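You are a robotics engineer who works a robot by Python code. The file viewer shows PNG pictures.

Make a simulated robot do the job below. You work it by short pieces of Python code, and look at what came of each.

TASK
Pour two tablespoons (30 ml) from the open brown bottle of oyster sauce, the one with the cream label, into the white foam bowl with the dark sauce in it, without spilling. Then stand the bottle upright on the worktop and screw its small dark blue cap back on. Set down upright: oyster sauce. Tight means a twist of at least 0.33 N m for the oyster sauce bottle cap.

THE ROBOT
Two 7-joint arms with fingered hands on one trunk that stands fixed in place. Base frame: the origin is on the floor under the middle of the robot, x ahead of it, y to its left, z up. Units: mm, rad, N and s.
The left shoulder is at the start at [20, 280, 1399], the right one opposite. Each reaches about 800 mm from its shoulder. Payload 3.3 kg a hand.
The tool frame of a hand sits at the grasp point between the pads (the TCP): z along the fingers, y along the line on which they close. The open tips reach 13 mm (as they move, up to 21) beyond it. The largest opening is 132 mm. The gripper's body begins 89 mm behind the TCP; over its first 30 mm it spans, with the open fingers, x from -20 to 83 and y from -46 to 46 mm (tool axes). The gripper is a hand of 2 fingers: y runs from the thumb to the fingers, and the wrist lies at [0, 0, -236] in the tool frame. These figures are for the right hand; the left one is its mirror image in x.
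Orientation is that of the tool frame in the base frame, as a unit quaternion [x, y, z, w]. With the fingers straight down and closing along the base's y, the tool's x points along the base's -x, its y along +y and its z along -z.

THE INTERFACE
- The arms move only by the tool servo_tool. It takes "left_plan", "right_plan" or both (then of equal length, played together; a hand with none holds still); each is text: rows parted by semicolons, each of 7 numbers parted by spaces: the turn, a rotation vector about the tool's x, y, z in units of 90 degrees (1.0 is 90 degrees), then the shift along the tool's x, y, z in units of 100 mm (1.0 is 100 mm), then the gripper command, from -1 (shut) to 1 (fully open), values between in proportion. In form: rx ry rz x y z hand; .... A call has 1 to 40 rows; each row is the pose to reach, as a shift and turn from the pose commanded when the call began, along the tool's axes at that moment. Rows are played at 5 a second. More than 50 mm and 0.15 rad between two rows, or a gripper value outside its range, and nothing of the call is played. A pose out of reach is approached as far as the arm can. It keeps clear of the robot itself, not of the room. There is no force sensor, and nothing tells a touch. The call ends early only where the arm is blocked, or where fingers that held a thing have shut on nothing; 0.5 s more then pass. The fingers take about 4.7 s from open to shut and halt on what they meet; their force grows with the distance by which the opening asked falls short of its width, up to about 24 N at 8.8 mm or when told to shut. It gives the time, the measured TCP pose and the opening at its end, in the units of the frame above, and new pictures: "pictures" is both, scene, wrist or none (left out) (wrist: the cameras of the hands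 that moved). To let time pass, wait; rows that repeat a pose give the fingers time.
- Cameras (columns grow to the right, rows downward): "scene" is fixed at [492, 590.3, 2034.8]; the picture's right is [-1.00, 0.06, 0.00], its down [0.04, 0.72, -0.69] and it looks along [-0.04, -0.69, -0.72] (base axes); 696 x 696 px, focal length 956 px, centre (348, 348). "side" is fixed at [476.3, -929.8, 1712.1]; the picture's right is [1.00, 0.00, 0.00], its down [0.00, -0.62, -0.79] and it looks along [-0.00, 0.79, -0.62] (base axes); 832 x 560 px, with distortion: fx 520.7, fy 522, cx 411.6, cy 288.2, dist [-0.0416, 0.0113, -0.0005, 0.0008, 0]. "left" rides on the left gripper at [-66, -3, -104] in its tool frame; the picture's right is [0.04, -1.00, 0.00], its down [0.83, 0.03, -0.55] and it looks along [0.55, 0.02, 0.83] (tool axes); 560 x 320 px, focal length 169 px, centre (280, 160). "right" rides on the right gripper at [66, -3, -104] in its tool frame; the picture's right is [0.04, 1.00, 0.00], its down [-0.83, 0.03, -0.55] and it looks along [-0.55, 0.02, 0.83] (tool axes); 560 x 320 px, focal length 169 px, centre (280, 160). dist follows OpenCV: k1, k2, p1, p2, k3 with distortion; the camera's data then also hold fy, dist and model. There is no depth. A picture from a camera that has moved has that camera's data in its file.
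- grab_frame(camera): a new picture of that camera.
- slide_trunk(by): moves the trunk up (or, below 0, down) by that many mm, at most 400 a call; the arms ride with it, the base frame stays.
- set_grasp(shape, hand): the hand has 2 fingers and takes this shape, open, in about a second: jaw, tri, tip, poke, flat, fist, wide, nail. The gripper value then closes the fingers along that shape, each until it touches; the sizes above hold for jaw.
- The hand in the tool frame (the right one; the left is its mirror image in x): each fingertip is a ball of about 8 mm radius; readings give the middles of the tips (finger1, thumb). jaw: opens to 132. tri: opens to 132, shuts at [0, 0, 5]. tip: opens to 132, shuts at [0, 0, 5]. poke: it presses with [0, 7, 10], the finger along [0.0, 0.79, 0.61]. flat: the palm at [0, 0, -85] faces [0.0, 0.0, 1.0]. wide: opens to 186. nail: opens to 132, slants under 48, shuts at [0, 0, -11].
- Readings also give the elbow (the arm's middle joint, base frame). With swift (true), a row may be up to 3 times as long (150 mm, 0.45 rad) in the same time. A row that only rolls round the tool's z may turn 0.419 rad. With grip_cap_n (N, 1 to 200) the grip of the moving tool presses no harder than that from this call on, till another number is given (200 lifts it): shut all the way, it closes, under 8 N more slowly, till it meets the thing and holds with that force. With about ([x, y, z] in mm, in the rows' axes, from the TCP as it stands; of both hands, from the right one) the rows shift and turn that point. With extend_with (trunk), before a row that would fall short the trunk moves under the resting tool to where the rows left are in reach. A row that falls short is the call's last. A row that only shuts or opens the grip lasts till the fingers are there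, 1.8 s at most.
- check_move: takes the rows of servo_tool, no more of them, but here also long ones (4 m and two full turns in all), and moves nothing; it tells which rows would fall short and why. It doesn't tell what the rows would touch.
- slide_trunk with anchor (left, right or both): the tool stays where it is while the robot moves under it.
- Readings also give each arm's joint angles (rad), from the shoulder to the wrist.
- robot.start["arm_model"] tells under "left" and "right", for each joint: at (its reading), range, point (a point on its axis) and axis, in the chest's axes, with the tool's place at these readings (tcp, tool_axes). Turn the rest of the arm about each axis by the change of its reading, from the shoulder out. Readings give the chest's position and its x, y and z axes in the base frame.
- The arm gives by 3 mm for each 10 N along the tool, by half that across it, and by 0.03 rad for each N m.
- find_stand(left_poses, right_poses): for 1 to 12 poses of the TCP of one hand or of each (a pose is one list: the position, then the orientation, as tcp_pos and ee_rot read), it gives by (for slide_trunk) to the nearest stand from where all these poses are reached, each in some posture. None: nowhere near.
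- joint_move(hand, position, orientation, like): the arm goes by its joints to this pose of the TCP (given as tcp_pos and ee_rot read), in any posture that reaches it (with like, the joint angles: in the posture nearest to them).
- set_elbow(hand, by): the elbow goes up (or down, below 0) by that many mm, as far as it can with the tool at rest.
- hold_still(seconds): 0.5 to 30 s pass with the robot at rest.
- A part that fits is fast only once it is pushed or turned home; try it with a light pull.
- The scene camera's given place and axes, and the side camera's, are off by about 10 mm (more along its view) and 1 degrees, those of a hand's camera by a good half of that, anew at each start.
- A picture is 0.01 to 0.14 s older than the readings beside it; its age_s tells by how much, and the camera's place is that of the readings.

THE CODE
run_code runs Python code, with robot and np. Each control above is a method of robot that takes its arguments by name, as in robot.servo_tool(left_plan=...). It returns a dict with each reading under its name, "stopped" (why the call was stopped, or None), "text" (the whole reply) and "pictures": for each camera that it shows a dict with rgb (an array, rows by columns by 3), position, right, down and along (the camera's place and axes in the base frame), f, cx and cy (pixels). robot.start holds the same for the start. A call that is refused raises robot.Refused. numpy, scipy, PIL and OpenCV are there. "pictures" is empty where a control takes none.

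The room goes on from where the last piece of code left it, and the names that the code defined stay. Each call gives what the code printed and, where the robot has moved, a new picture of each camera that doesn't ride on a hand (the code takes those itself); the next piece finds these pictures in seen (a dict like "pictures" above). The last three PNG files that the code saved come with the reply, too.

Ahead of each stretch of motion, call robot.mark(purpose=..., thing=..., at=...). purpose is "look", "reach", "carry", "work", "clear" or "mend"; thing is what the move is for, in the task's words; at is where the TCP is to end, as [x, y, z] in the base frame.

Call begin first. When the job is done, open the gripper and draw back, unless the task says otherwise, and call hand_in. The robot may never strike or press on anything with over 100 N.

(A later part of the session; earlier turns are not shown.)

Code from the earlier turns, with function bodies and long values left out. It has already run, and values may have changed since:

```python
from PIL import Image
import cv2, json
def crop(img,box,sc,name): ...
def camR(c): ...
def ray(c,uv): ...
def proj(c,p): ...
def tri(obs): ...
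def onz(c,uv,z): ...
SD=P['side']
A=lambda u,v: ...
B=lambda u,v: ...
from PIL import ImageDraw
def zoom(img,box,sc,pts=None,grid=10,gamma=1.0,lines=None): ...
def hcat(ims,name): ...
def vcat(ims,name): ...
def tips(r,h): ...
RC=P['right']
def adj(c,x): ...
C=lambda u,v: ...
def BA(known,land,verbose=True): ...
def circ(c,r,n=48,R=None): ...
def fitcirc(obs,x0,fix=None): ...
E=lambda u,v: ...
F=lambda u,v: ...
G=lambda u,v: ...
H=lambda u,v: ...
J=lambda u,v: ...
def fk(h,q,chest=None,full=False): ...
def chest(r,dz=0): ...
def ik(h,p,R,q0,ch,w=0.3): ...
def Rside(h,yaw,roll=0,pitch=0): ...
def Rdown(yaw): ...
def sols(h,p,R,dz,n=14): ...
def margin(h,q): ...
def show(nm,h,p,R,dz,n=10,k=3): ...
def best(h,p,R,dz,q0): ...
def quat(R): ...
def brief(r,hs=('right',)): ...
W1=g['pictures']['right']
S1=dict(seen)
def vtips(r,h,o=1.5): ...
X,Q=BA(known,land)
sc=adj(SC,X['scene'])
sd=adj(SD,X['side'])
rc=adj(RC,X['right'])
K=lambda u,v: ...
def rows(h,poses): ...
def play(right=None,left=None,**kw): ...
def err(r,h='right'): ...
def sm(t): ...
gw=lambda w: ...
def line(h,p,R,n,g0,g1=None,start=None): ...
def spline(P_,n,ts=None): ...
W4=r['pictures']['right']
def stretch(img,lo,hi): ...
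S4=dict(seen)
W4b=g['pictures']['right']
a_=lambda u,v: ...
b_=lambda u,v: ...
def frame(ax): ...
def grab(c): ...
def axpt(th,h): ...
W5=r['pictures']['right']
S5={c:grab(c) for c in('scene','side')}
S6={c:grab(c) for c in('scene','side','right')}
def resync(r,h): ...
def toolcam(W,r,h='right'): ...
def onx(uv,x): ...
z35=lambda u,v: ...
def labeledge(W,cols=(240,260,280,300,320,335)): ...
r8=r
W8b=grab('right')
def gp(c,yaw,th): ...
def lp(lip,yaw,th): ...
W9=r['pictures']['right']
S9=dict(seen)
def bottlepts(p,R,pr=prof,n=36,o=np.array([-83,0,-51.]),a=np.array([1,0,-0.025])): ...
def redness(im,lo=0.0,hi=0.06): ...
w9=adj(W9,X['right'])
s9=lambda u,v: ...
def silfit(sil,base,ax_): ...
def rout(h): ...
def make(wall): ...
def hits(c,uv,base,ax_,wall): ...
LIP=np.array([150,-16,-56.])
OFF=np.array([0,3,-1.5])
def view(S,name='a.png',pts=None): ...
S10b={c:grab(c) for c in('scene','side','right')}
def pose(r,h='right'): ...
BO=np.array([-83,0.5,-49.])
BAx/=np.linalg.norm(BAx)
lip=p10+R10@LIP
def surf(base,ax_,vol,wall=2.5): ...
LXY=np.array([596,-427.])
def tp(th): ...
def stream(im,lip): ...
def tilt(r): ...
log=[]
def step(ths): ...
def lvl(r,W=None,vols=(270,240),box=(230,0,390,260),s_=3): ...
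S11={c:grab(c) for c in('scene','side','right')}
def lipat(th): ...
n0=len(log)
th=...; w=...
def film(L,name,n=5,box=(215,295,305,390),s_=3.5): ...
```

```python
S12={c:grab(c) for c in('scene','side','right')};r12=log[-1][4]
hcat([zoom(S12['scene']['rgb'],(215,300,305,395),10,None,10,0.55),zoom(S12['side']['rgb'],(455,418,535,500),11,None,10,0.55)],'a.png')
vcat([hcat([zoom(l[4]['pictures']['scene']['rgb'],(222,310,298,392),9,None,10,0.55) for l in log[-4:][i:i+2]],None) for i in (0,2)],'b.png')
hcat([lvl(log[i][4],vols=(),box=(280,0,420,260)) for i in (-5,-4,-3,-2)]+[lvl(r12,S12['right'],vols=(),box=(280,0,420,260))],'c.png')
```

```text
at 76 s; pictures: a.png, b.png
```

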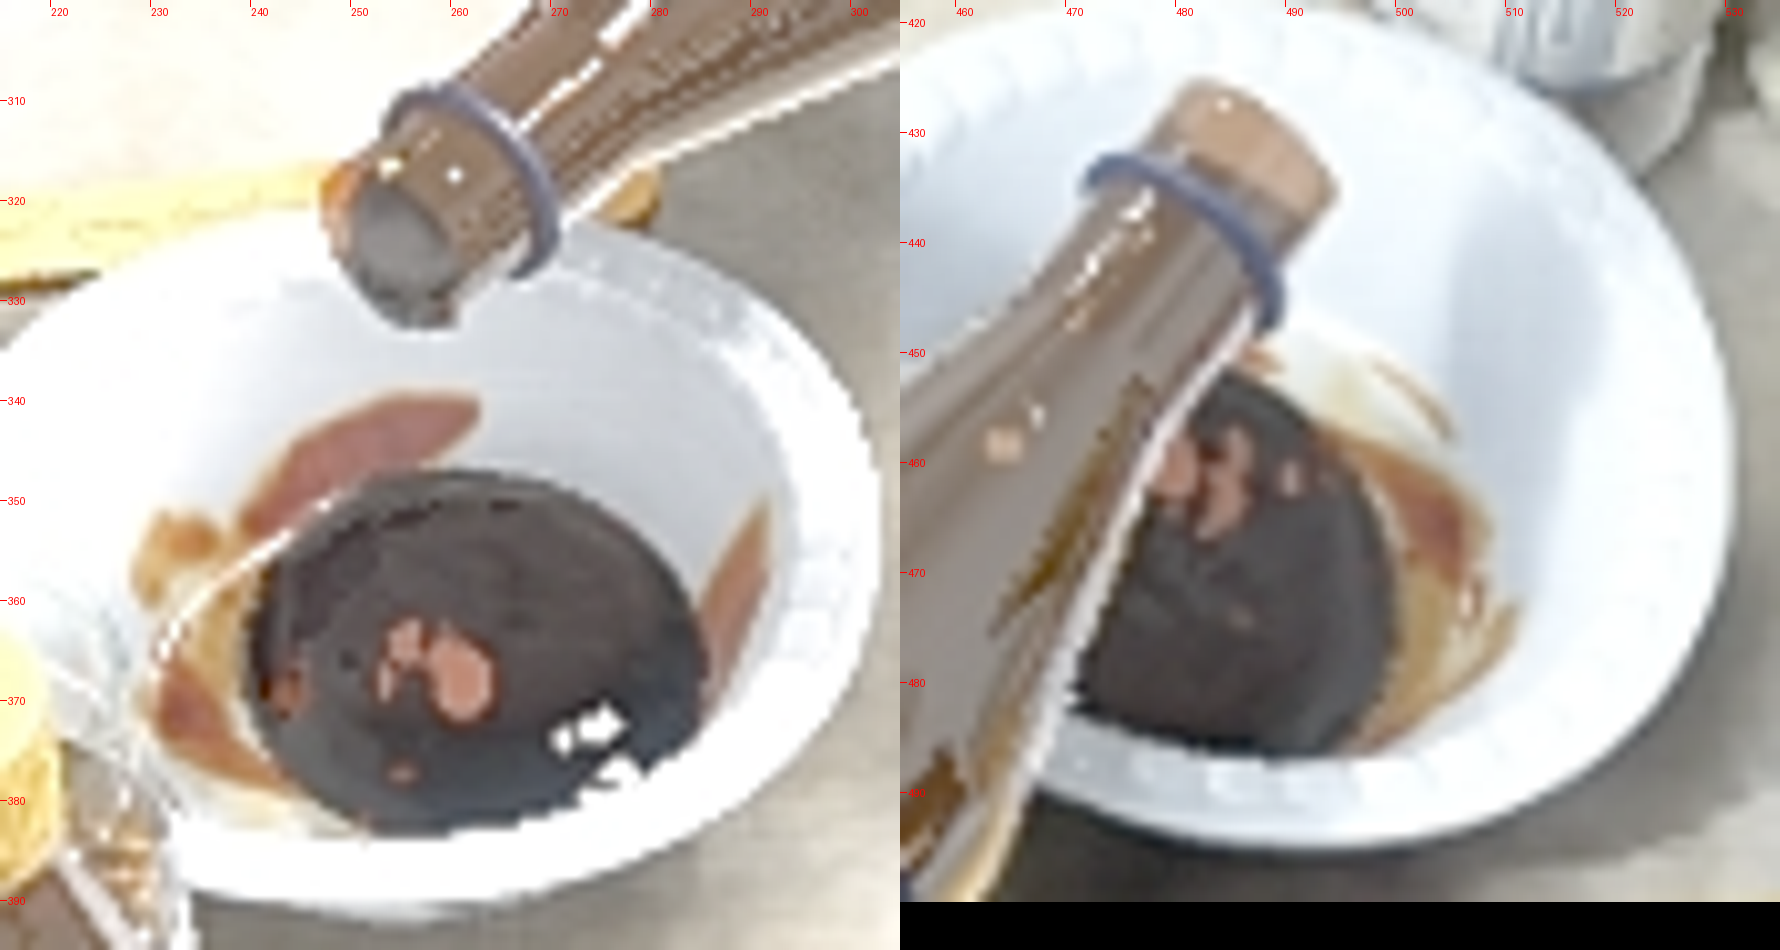

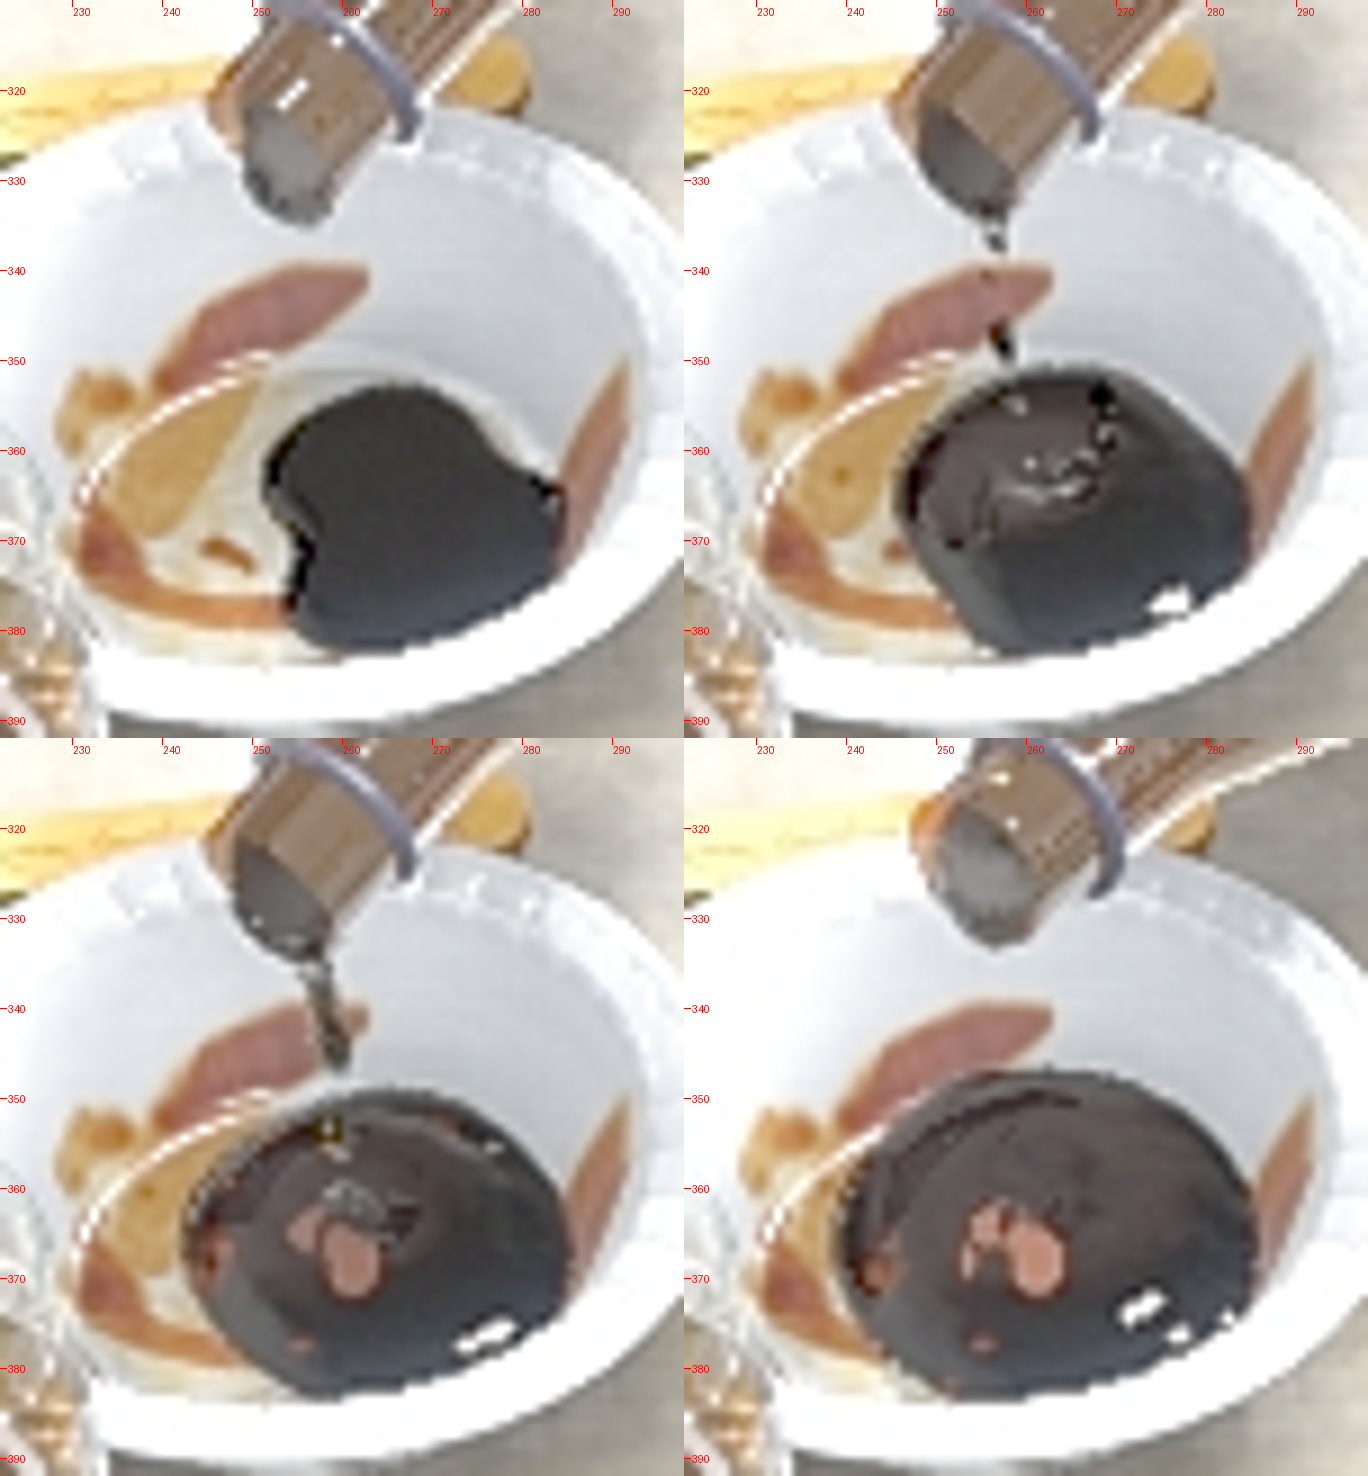

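```python
a_=lambda u,v:(sc,(215+u/10,300+v/10)); b_=lambda u,v:(sd,(455+(u-900)/11,418+v/11))
for nm,a,b in [('big',(462,672),(1176,472)),('mid',(407,640),(1224,507)),('tail',(387,683),(1237,450)),('left',(287,680),(1292,475))]:
    print(nm,tri([a_(*a),b_(*b)]))
print('dash',Q['dash'],'dark spot',tri([a_(185,712),b_(1432,520)]))
E=lambda u,v:(sc,(195+u/8,310+v/8)); F=lambda u,v:(sd,(430+u/8,410+(v-720)/8))
print('orange tip',tri([E(350,478),F(553,1178)]),'notch',tri([E(472,490),F(443,1148)]))
# top-down views
def ortho(c,im,z,x0=540,x1=660,y0=-485,y1=-365,k=6):
    xs,ys=np.meshgrid(np.arange(x0,x1,1/k),np.arange(y1,y0,-1/k))
    uv=proj(c,np.c_[xs.ravel(),ys.ravel(),np.full(xs.size,z)]).astype(np.float32)-0.5
    o=cv2.remap(np.ascontiguousarray(im),uv[:,0].reshape(xs.shape),uv[:,1].reshape(xs.shape),cv2.INTER_CUBIC)
    I=Image.fromarray((255*(o/255.)**0.7).astype(np.uint8));d_=ImageDraw.Draw(I)
    for x in range(x0+10,x1,10): d_.text(((x-x0)*k,0),'|%d'%x,fill=(255,0,0))
    for y in range(y1-5,y0,-10): d_.text((0,(y1-y)*k-5),'%d'%y,fill=(255,0,0))
    return I
vcat([hcat([ortho(sc,S11['scene']['rgb'],913,k=5),ortho(sd,SD['rgb'],913,k=5),ortho(rc,RC['rgb'],913,k=5)],None),hcat([ortho(sc,S12['scene']['rgb'],915,k=5),ortho(sd,S12['side']['rgb'],915,k=5)],None)],'a.png')
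hcat([lvl(log[i][4],vols=(),box=(280,0,420,260),s_=2.7) for i in (-5,-4,-3,-2)]+[lvl(r12,S12['right'],vols=(),box=(280,0,420,260),s_=2.7)],'c.png')
```

```text
big (array([ 590.3, -422.6,  922.2]), [0.9, 0.9])
mid (array([ 598.1, -429.1,  922.8]), [0.1, 0.1])
tail (array([ 601. , -419.4,  923.5]), [0.0, 0.0])
left (array([ 613.3, -422.2,  921.3]), [3.7, 3.7])
dash [ 611.93 -423.31  912.17] dark spot (array([ 633.1, -424.6,  912.4]), [0.7, 0.7])
orange tip (array([ 625.2, -428. ,  911.6]), [0.5, 0.5]) notch (array([ 601.3, -422.1,  913.6]), [0.1, 0.1])
at 76 s; pictures: a.png, c.png
```

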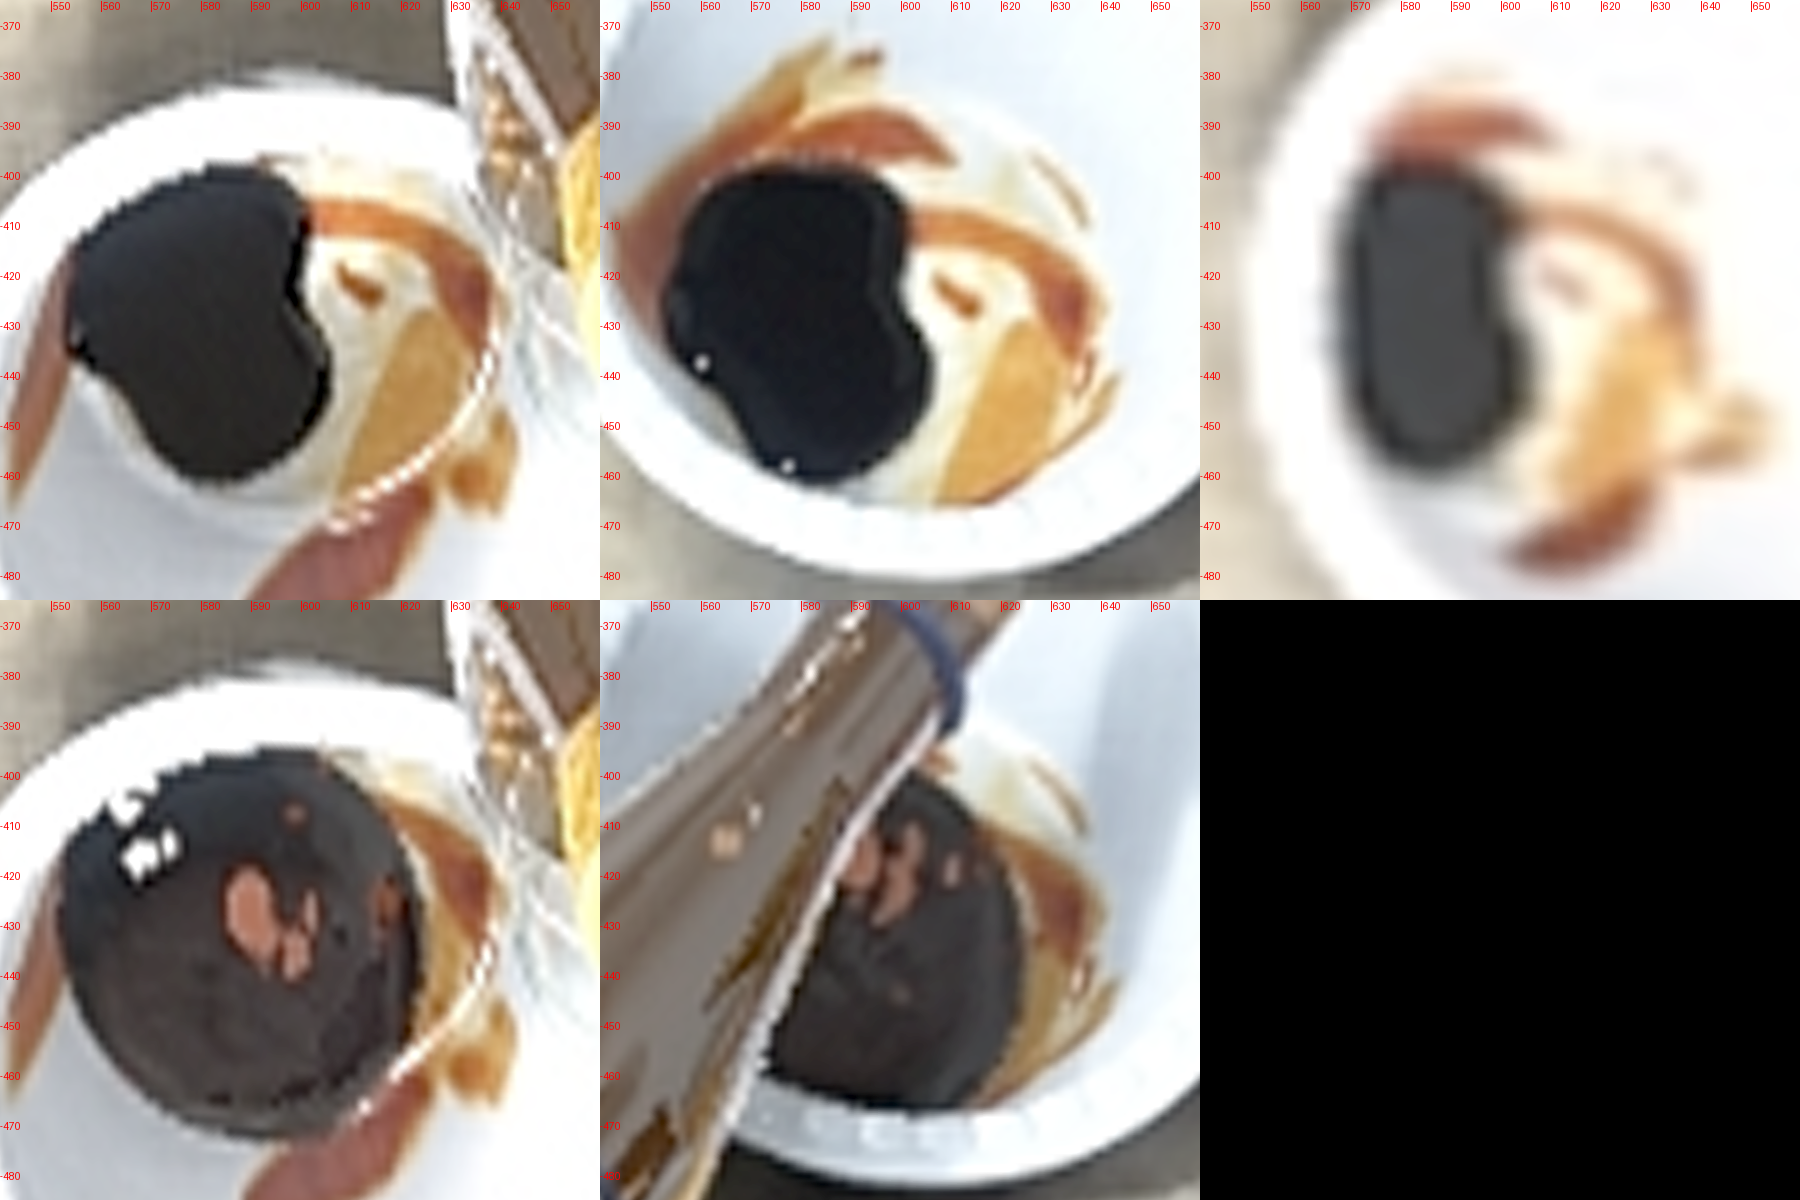

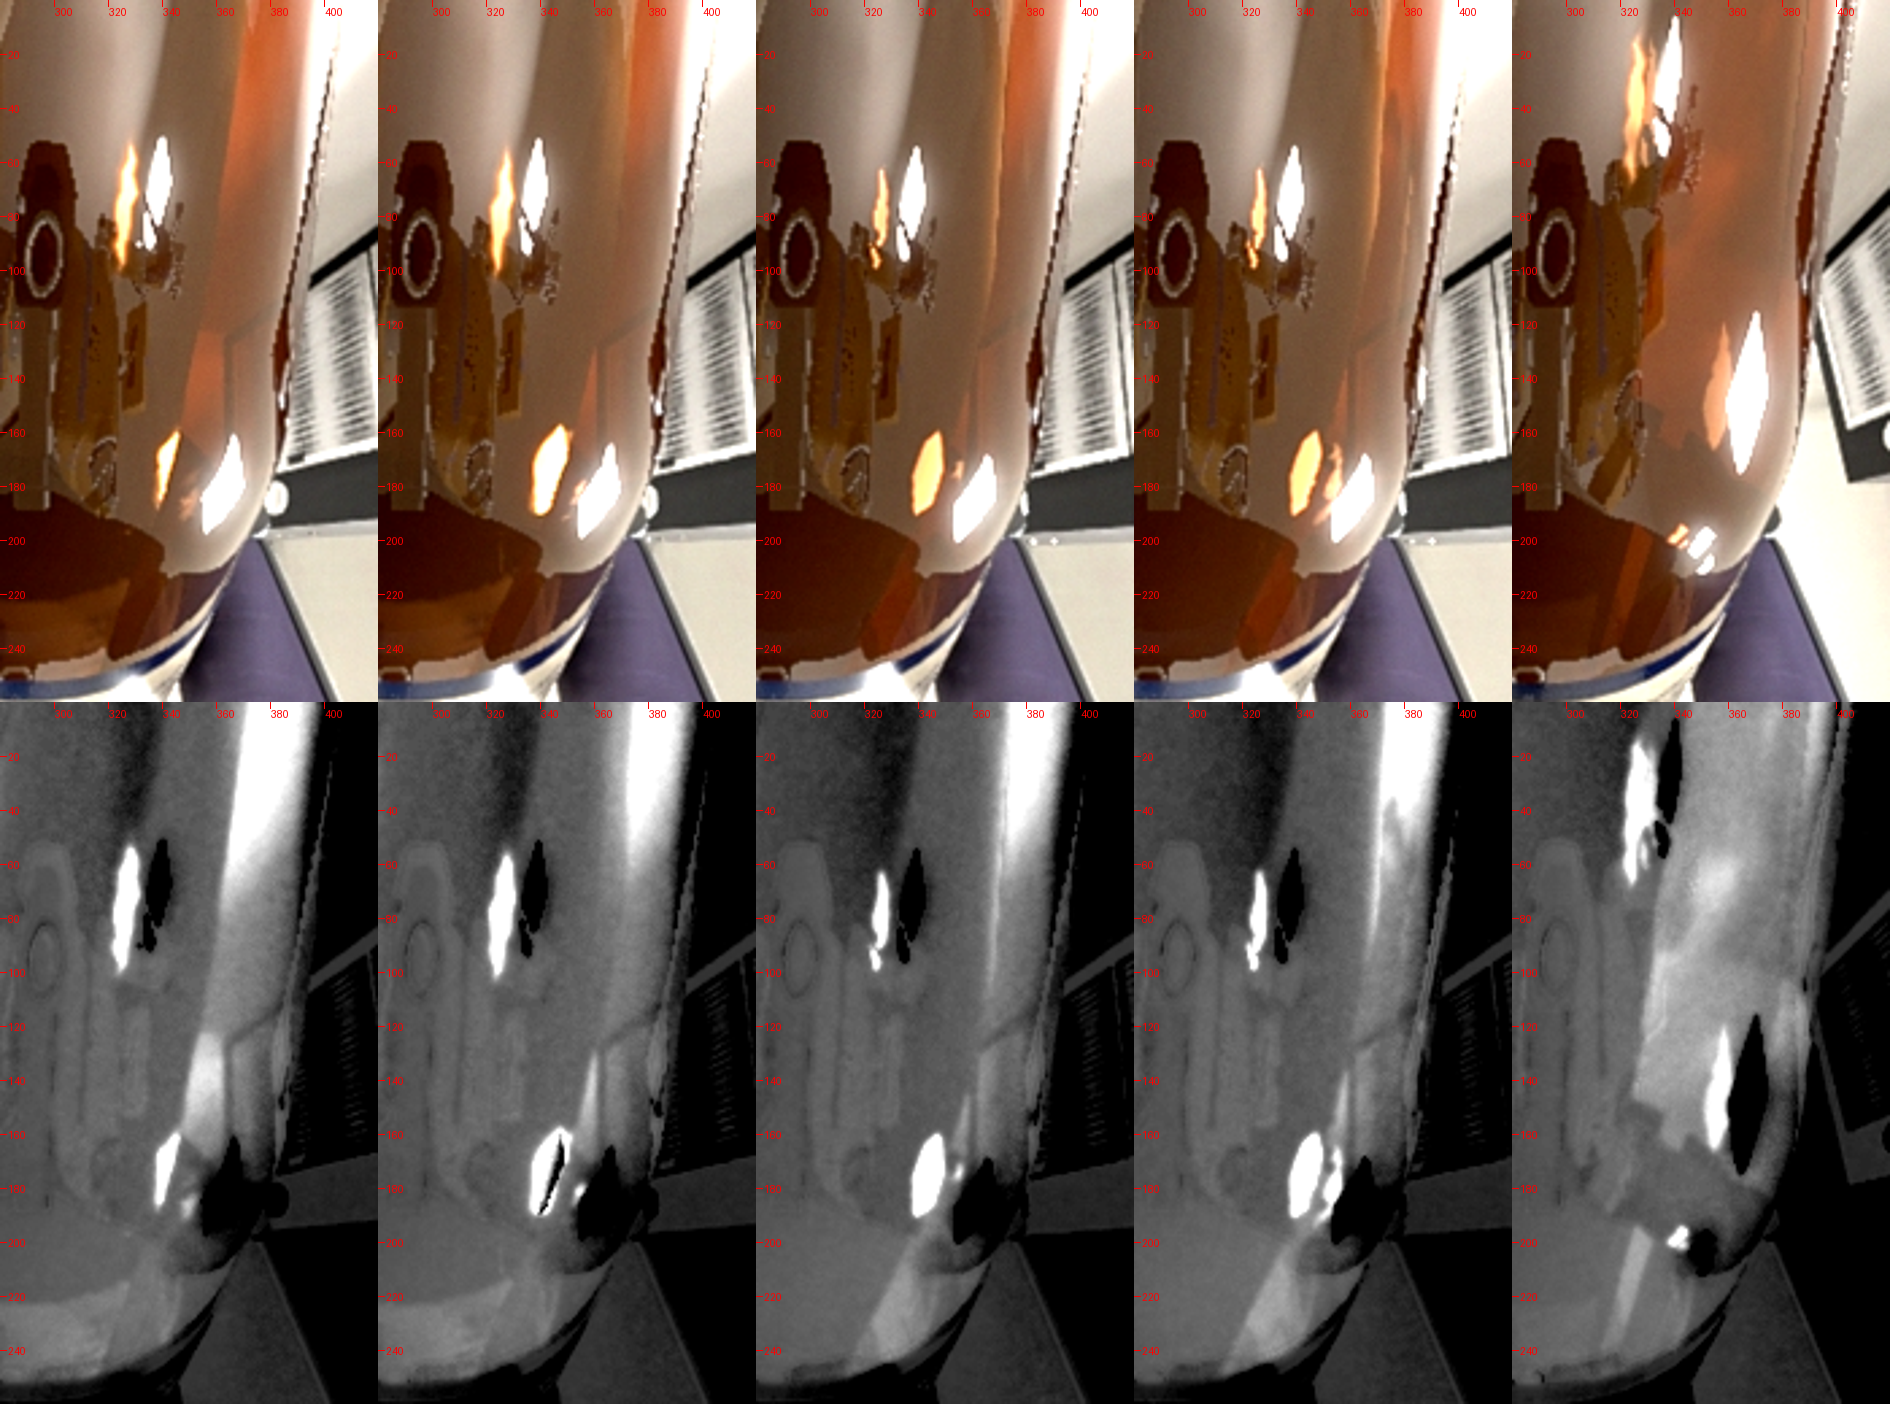

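```python
views=[('sc',sc,S11['scene']['rgb']),('sd',sd,S9['side']['rgb']),('rc',rc,RC['rgb']),('W1',adj(W1,X['right']),W1['rgb']),('W4b',adj(W4b,X['right']),W4b['rgb']),('W9',w9,W9['rgb']),('W5',adj(W5,X['right']),W5['rgb']),('W4',adj(W4,X['right']),W4['rgb'])]
ims=[]
for nm,c,im in views:
    v=np.array([595,-445,912])-c['position'];print(nm,c['position'],'el',np.degrees(np.arctan2(-v[2],np.hypot(*v[:2]))).round(1),'az',np.degrees(np.arctan2(v[1],v[0])).round())
    ims.append(ortho(c,(255*(im/255.)**1.4).astype(np.uint8),912,k=4))
vcat([hcat(ims[:4],None),hcat(ims[4:],None)],'a.png')
vcat([hcat([zoom(W1['rgb'],(475,180,560,260),8),zoom(W4b['rgb'],(420,180,510,240),9)],None),hcat([zoom(W9['rgb'],(0,120,70,230),6,None,10,0.7),zoom(W5['rgb'],(490,240,560,320),8,None,10,0.6)],None)],'b.png')
def avg(L): return np.mean([np.asarray(i,float) for i in L],0)
A0=avg([l[4]['pictures']['scene']['rgb'] for l in log[:24]])
hcat([zoom(stretch(A0,0,70),(245,345,292,390),16,None,5),zoom(stretch(avg([SD['rgb'],S1['side']['rgb'],S4['side']['rgb'],S5['side']['rgb'],S6['side']['rgb']]),0,45),(450,443,497,490),16,None,5)],'c.png')
```

```text
sc [ 495.62  593.69 2034.85] el 47.1 az -85.0
sd [ 475.39 -934.41 1718.76] el 58.0 az 76.0
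rc [ 234.47 -369.82 1372.97] el 51.4 az -12.0
W1 [ 411.37 -157.65 1078.83] el 26.1 az -57.0
W4b [ 425.19 -164.21 1109.33] el 31.0 az -59.0
W9 [ 488.25 -467.22 1072.05] el 55.7 az 12.0
W5 [ 471.17 -152.11 1131.83] el 34.7 az -67.0
W4 [ 424.98 -163.81 1109.33] el 31.0 az -59.0
at 76 s; pictures: a.png, b.png, c.png
```

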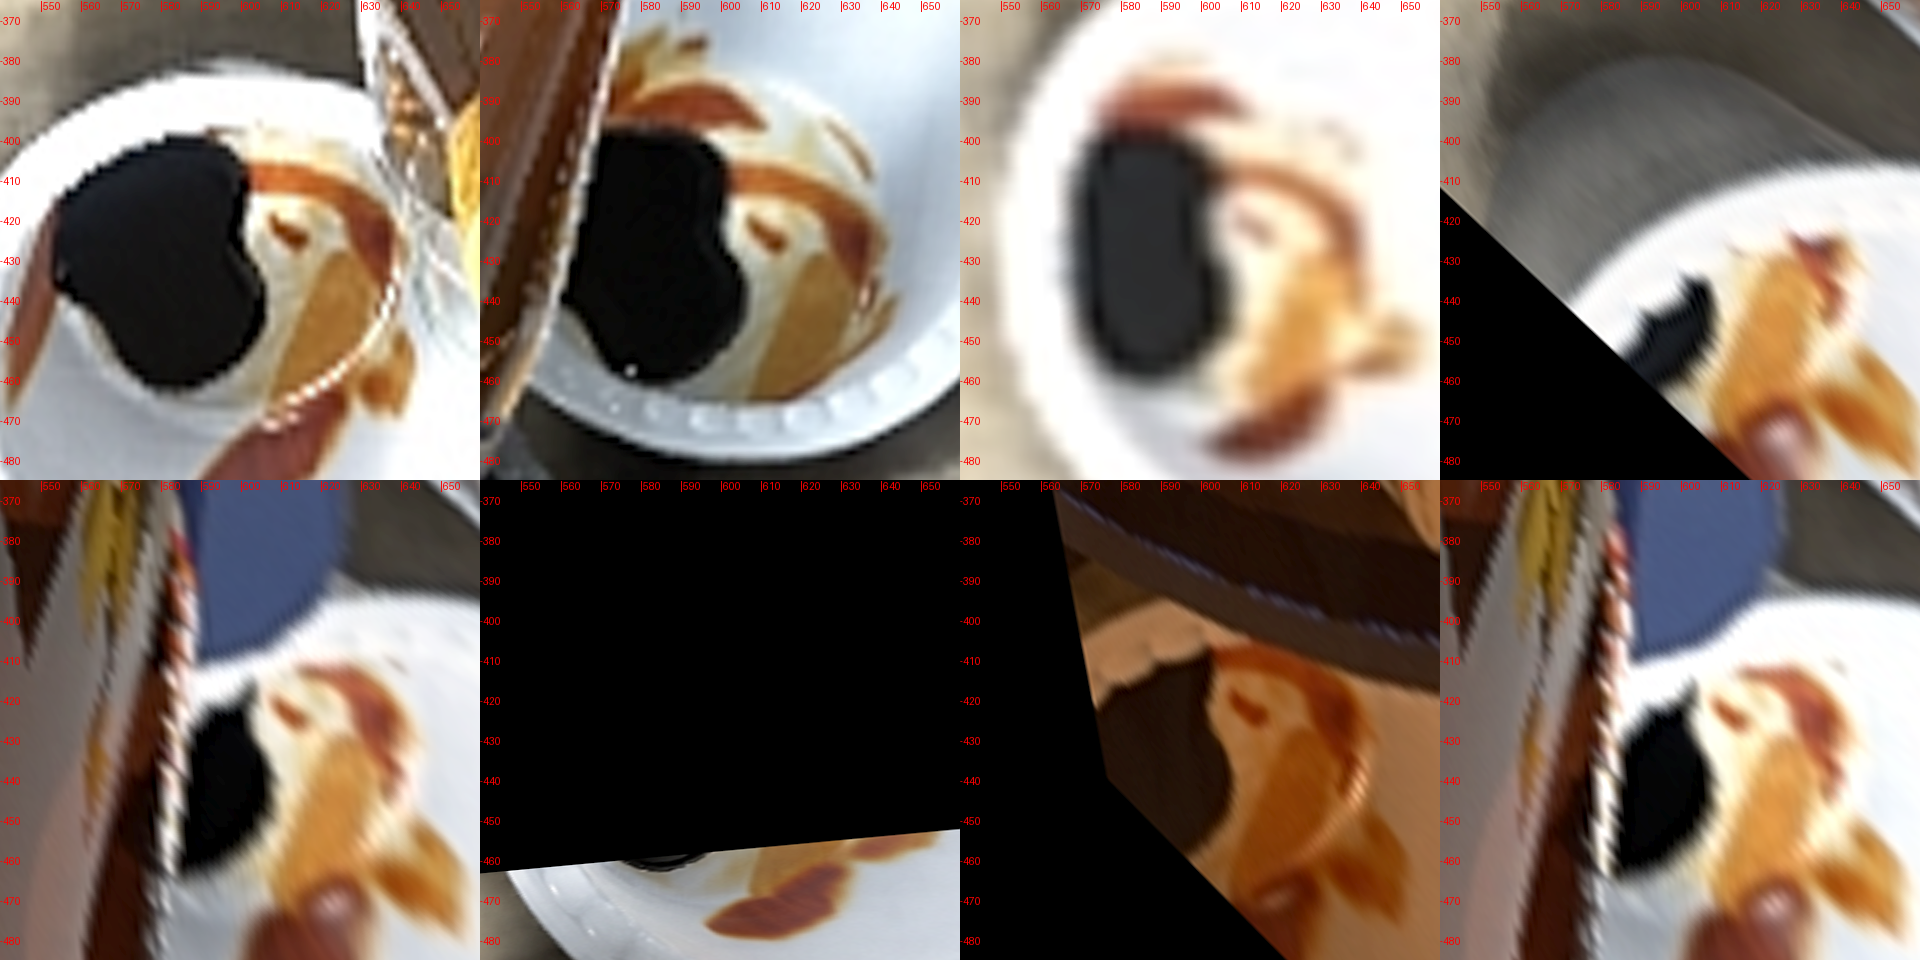

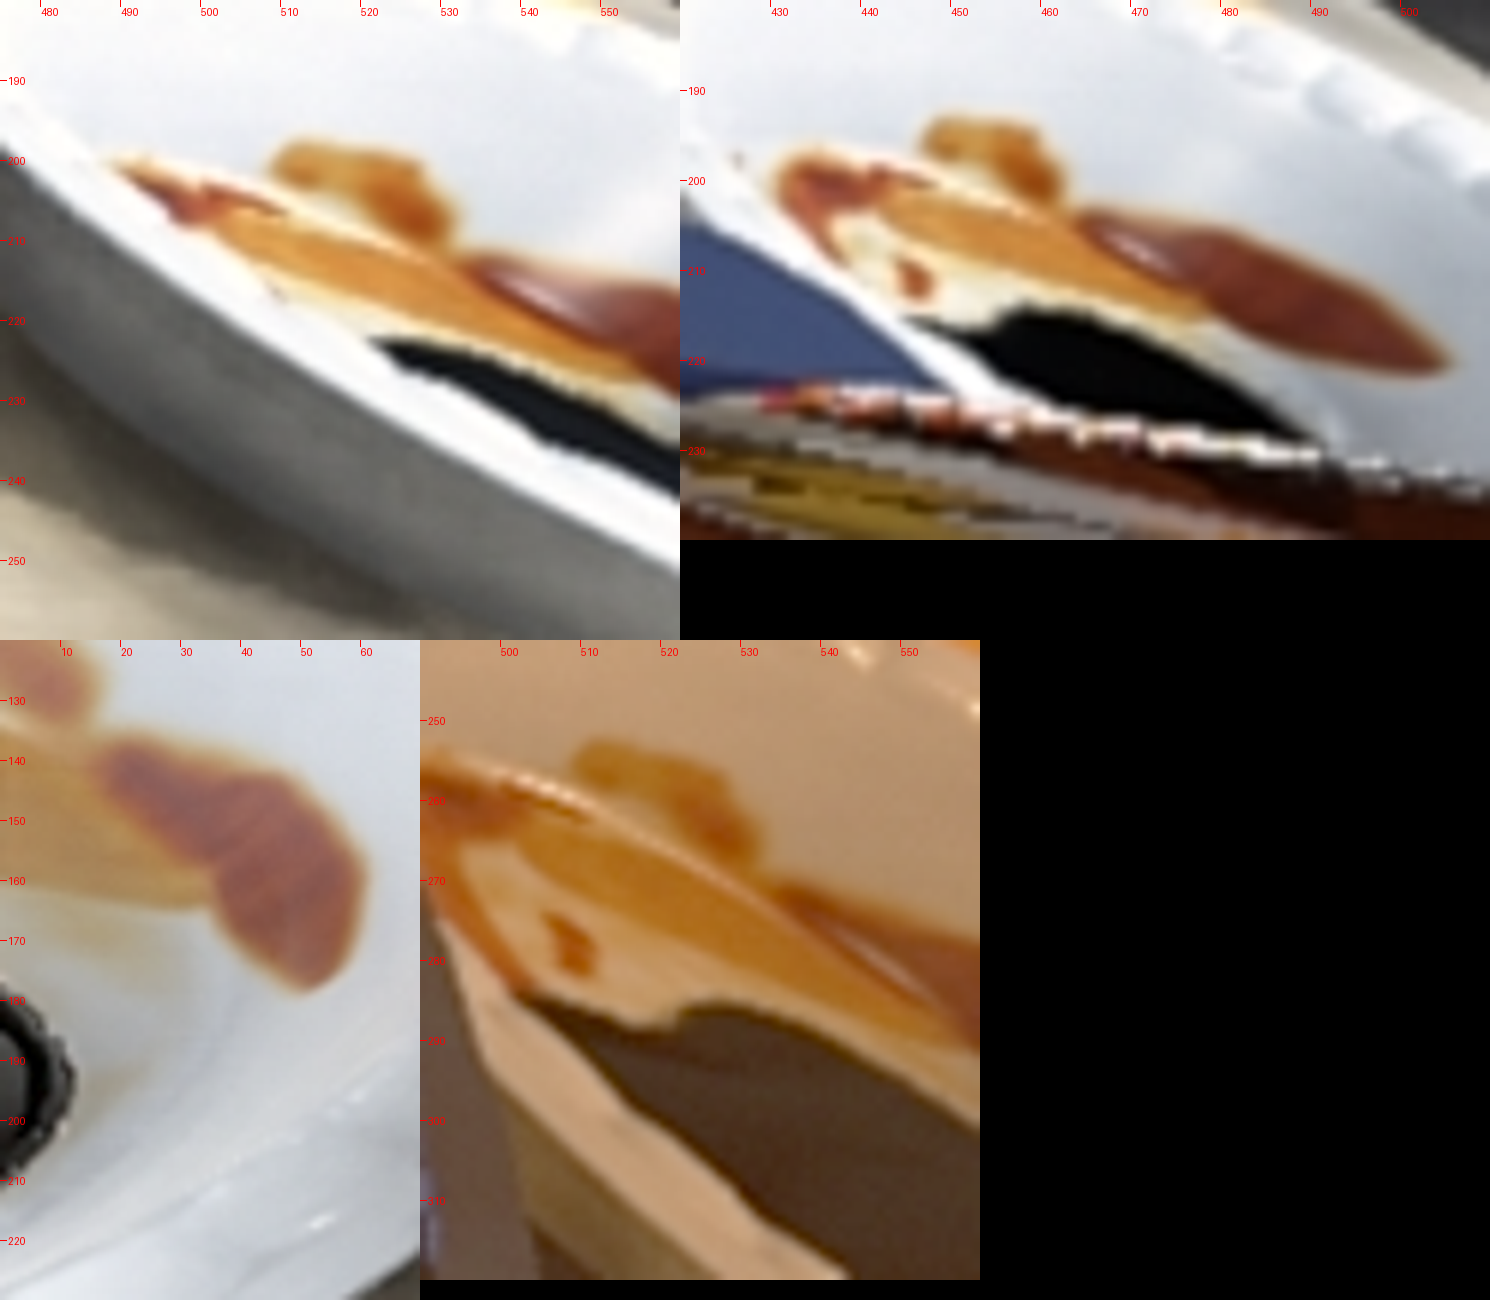

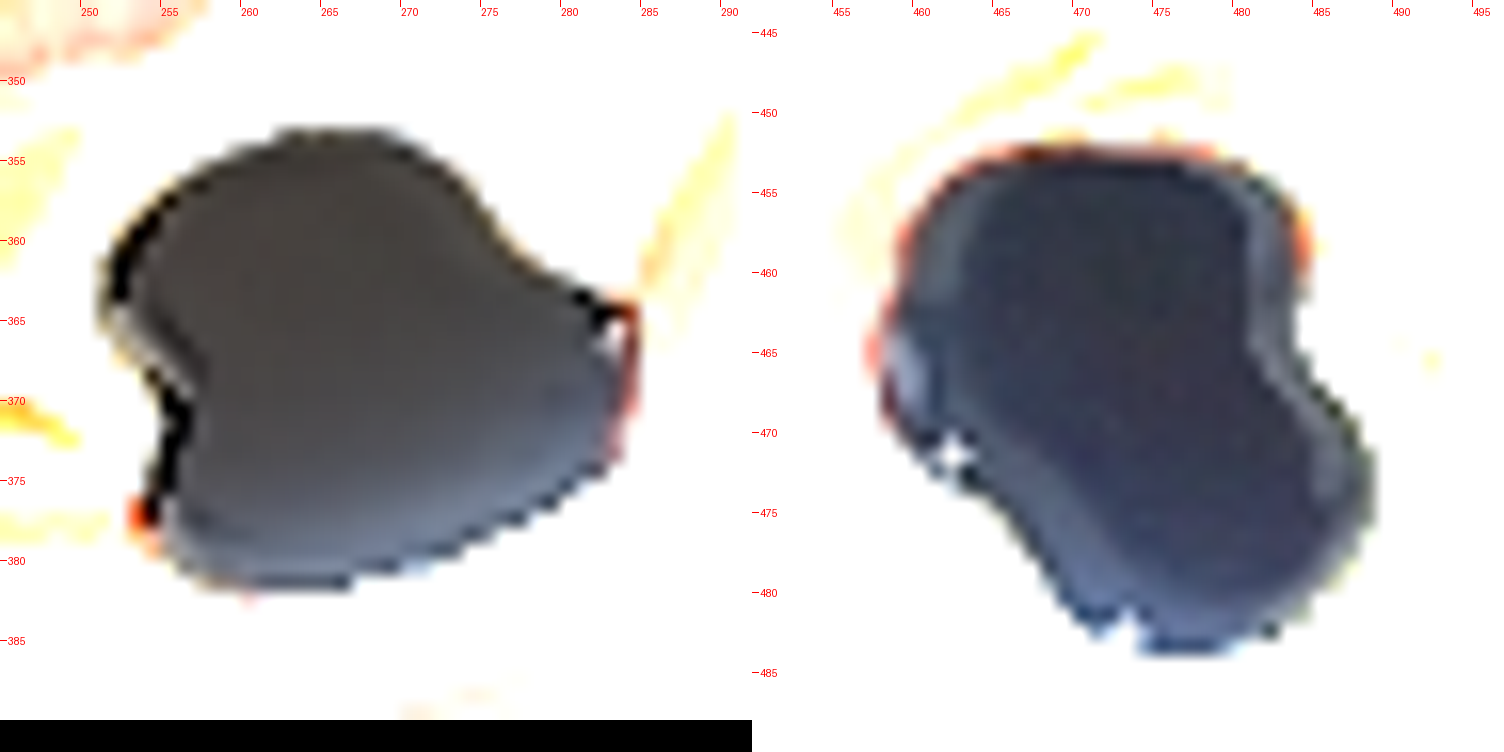

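```python
r13=robot.hold_still(seconds=4);brief(r13)
S13={c:grab(c) for c in('scene','side','right')}
hcat([zoom(S13['scene']['rgb'],(215,300,305,395),10,None,10,0.55),zoom(S13['side']['rgb'],(455,418,535,500),11,None,10,0.55)],'a.png')
vcat([hcat([ortho(sc,S['scene']['rgb'],912,k=5),ortho(sd,S['side']['rgb'],912,k=5)],None) for S in(S12,S13)],'b.png')
hcat([lvl(r12,S12['right'],vols=(),box=(230,0,410,260),s_=2.7),lvl(r13,S13['right'],vols=(270,240),box=(230,0,410,260),s_=2.7),lvl(r8,W8b,vols=(),box=(200,0,400,260),s_=2.7)],'c.png')
```

```text
t 80.0 stopped None chest [4.5, -3.8, 1349.2]
  right [540.8, -577.7, 1001.1] [0.656, 0.269, 0.327, 0.625] w 10.1 [[0.2, 2.3, -0.5], [0.0, -9.3, 2.0]] q [0.314, 0.438, -0.497, 0.981, 0.902, -0.178, 0.78] el [126.1, -390.3, 1101.0]
at 80 s; pictures: scene, side, a.png, b.png, c.png
```

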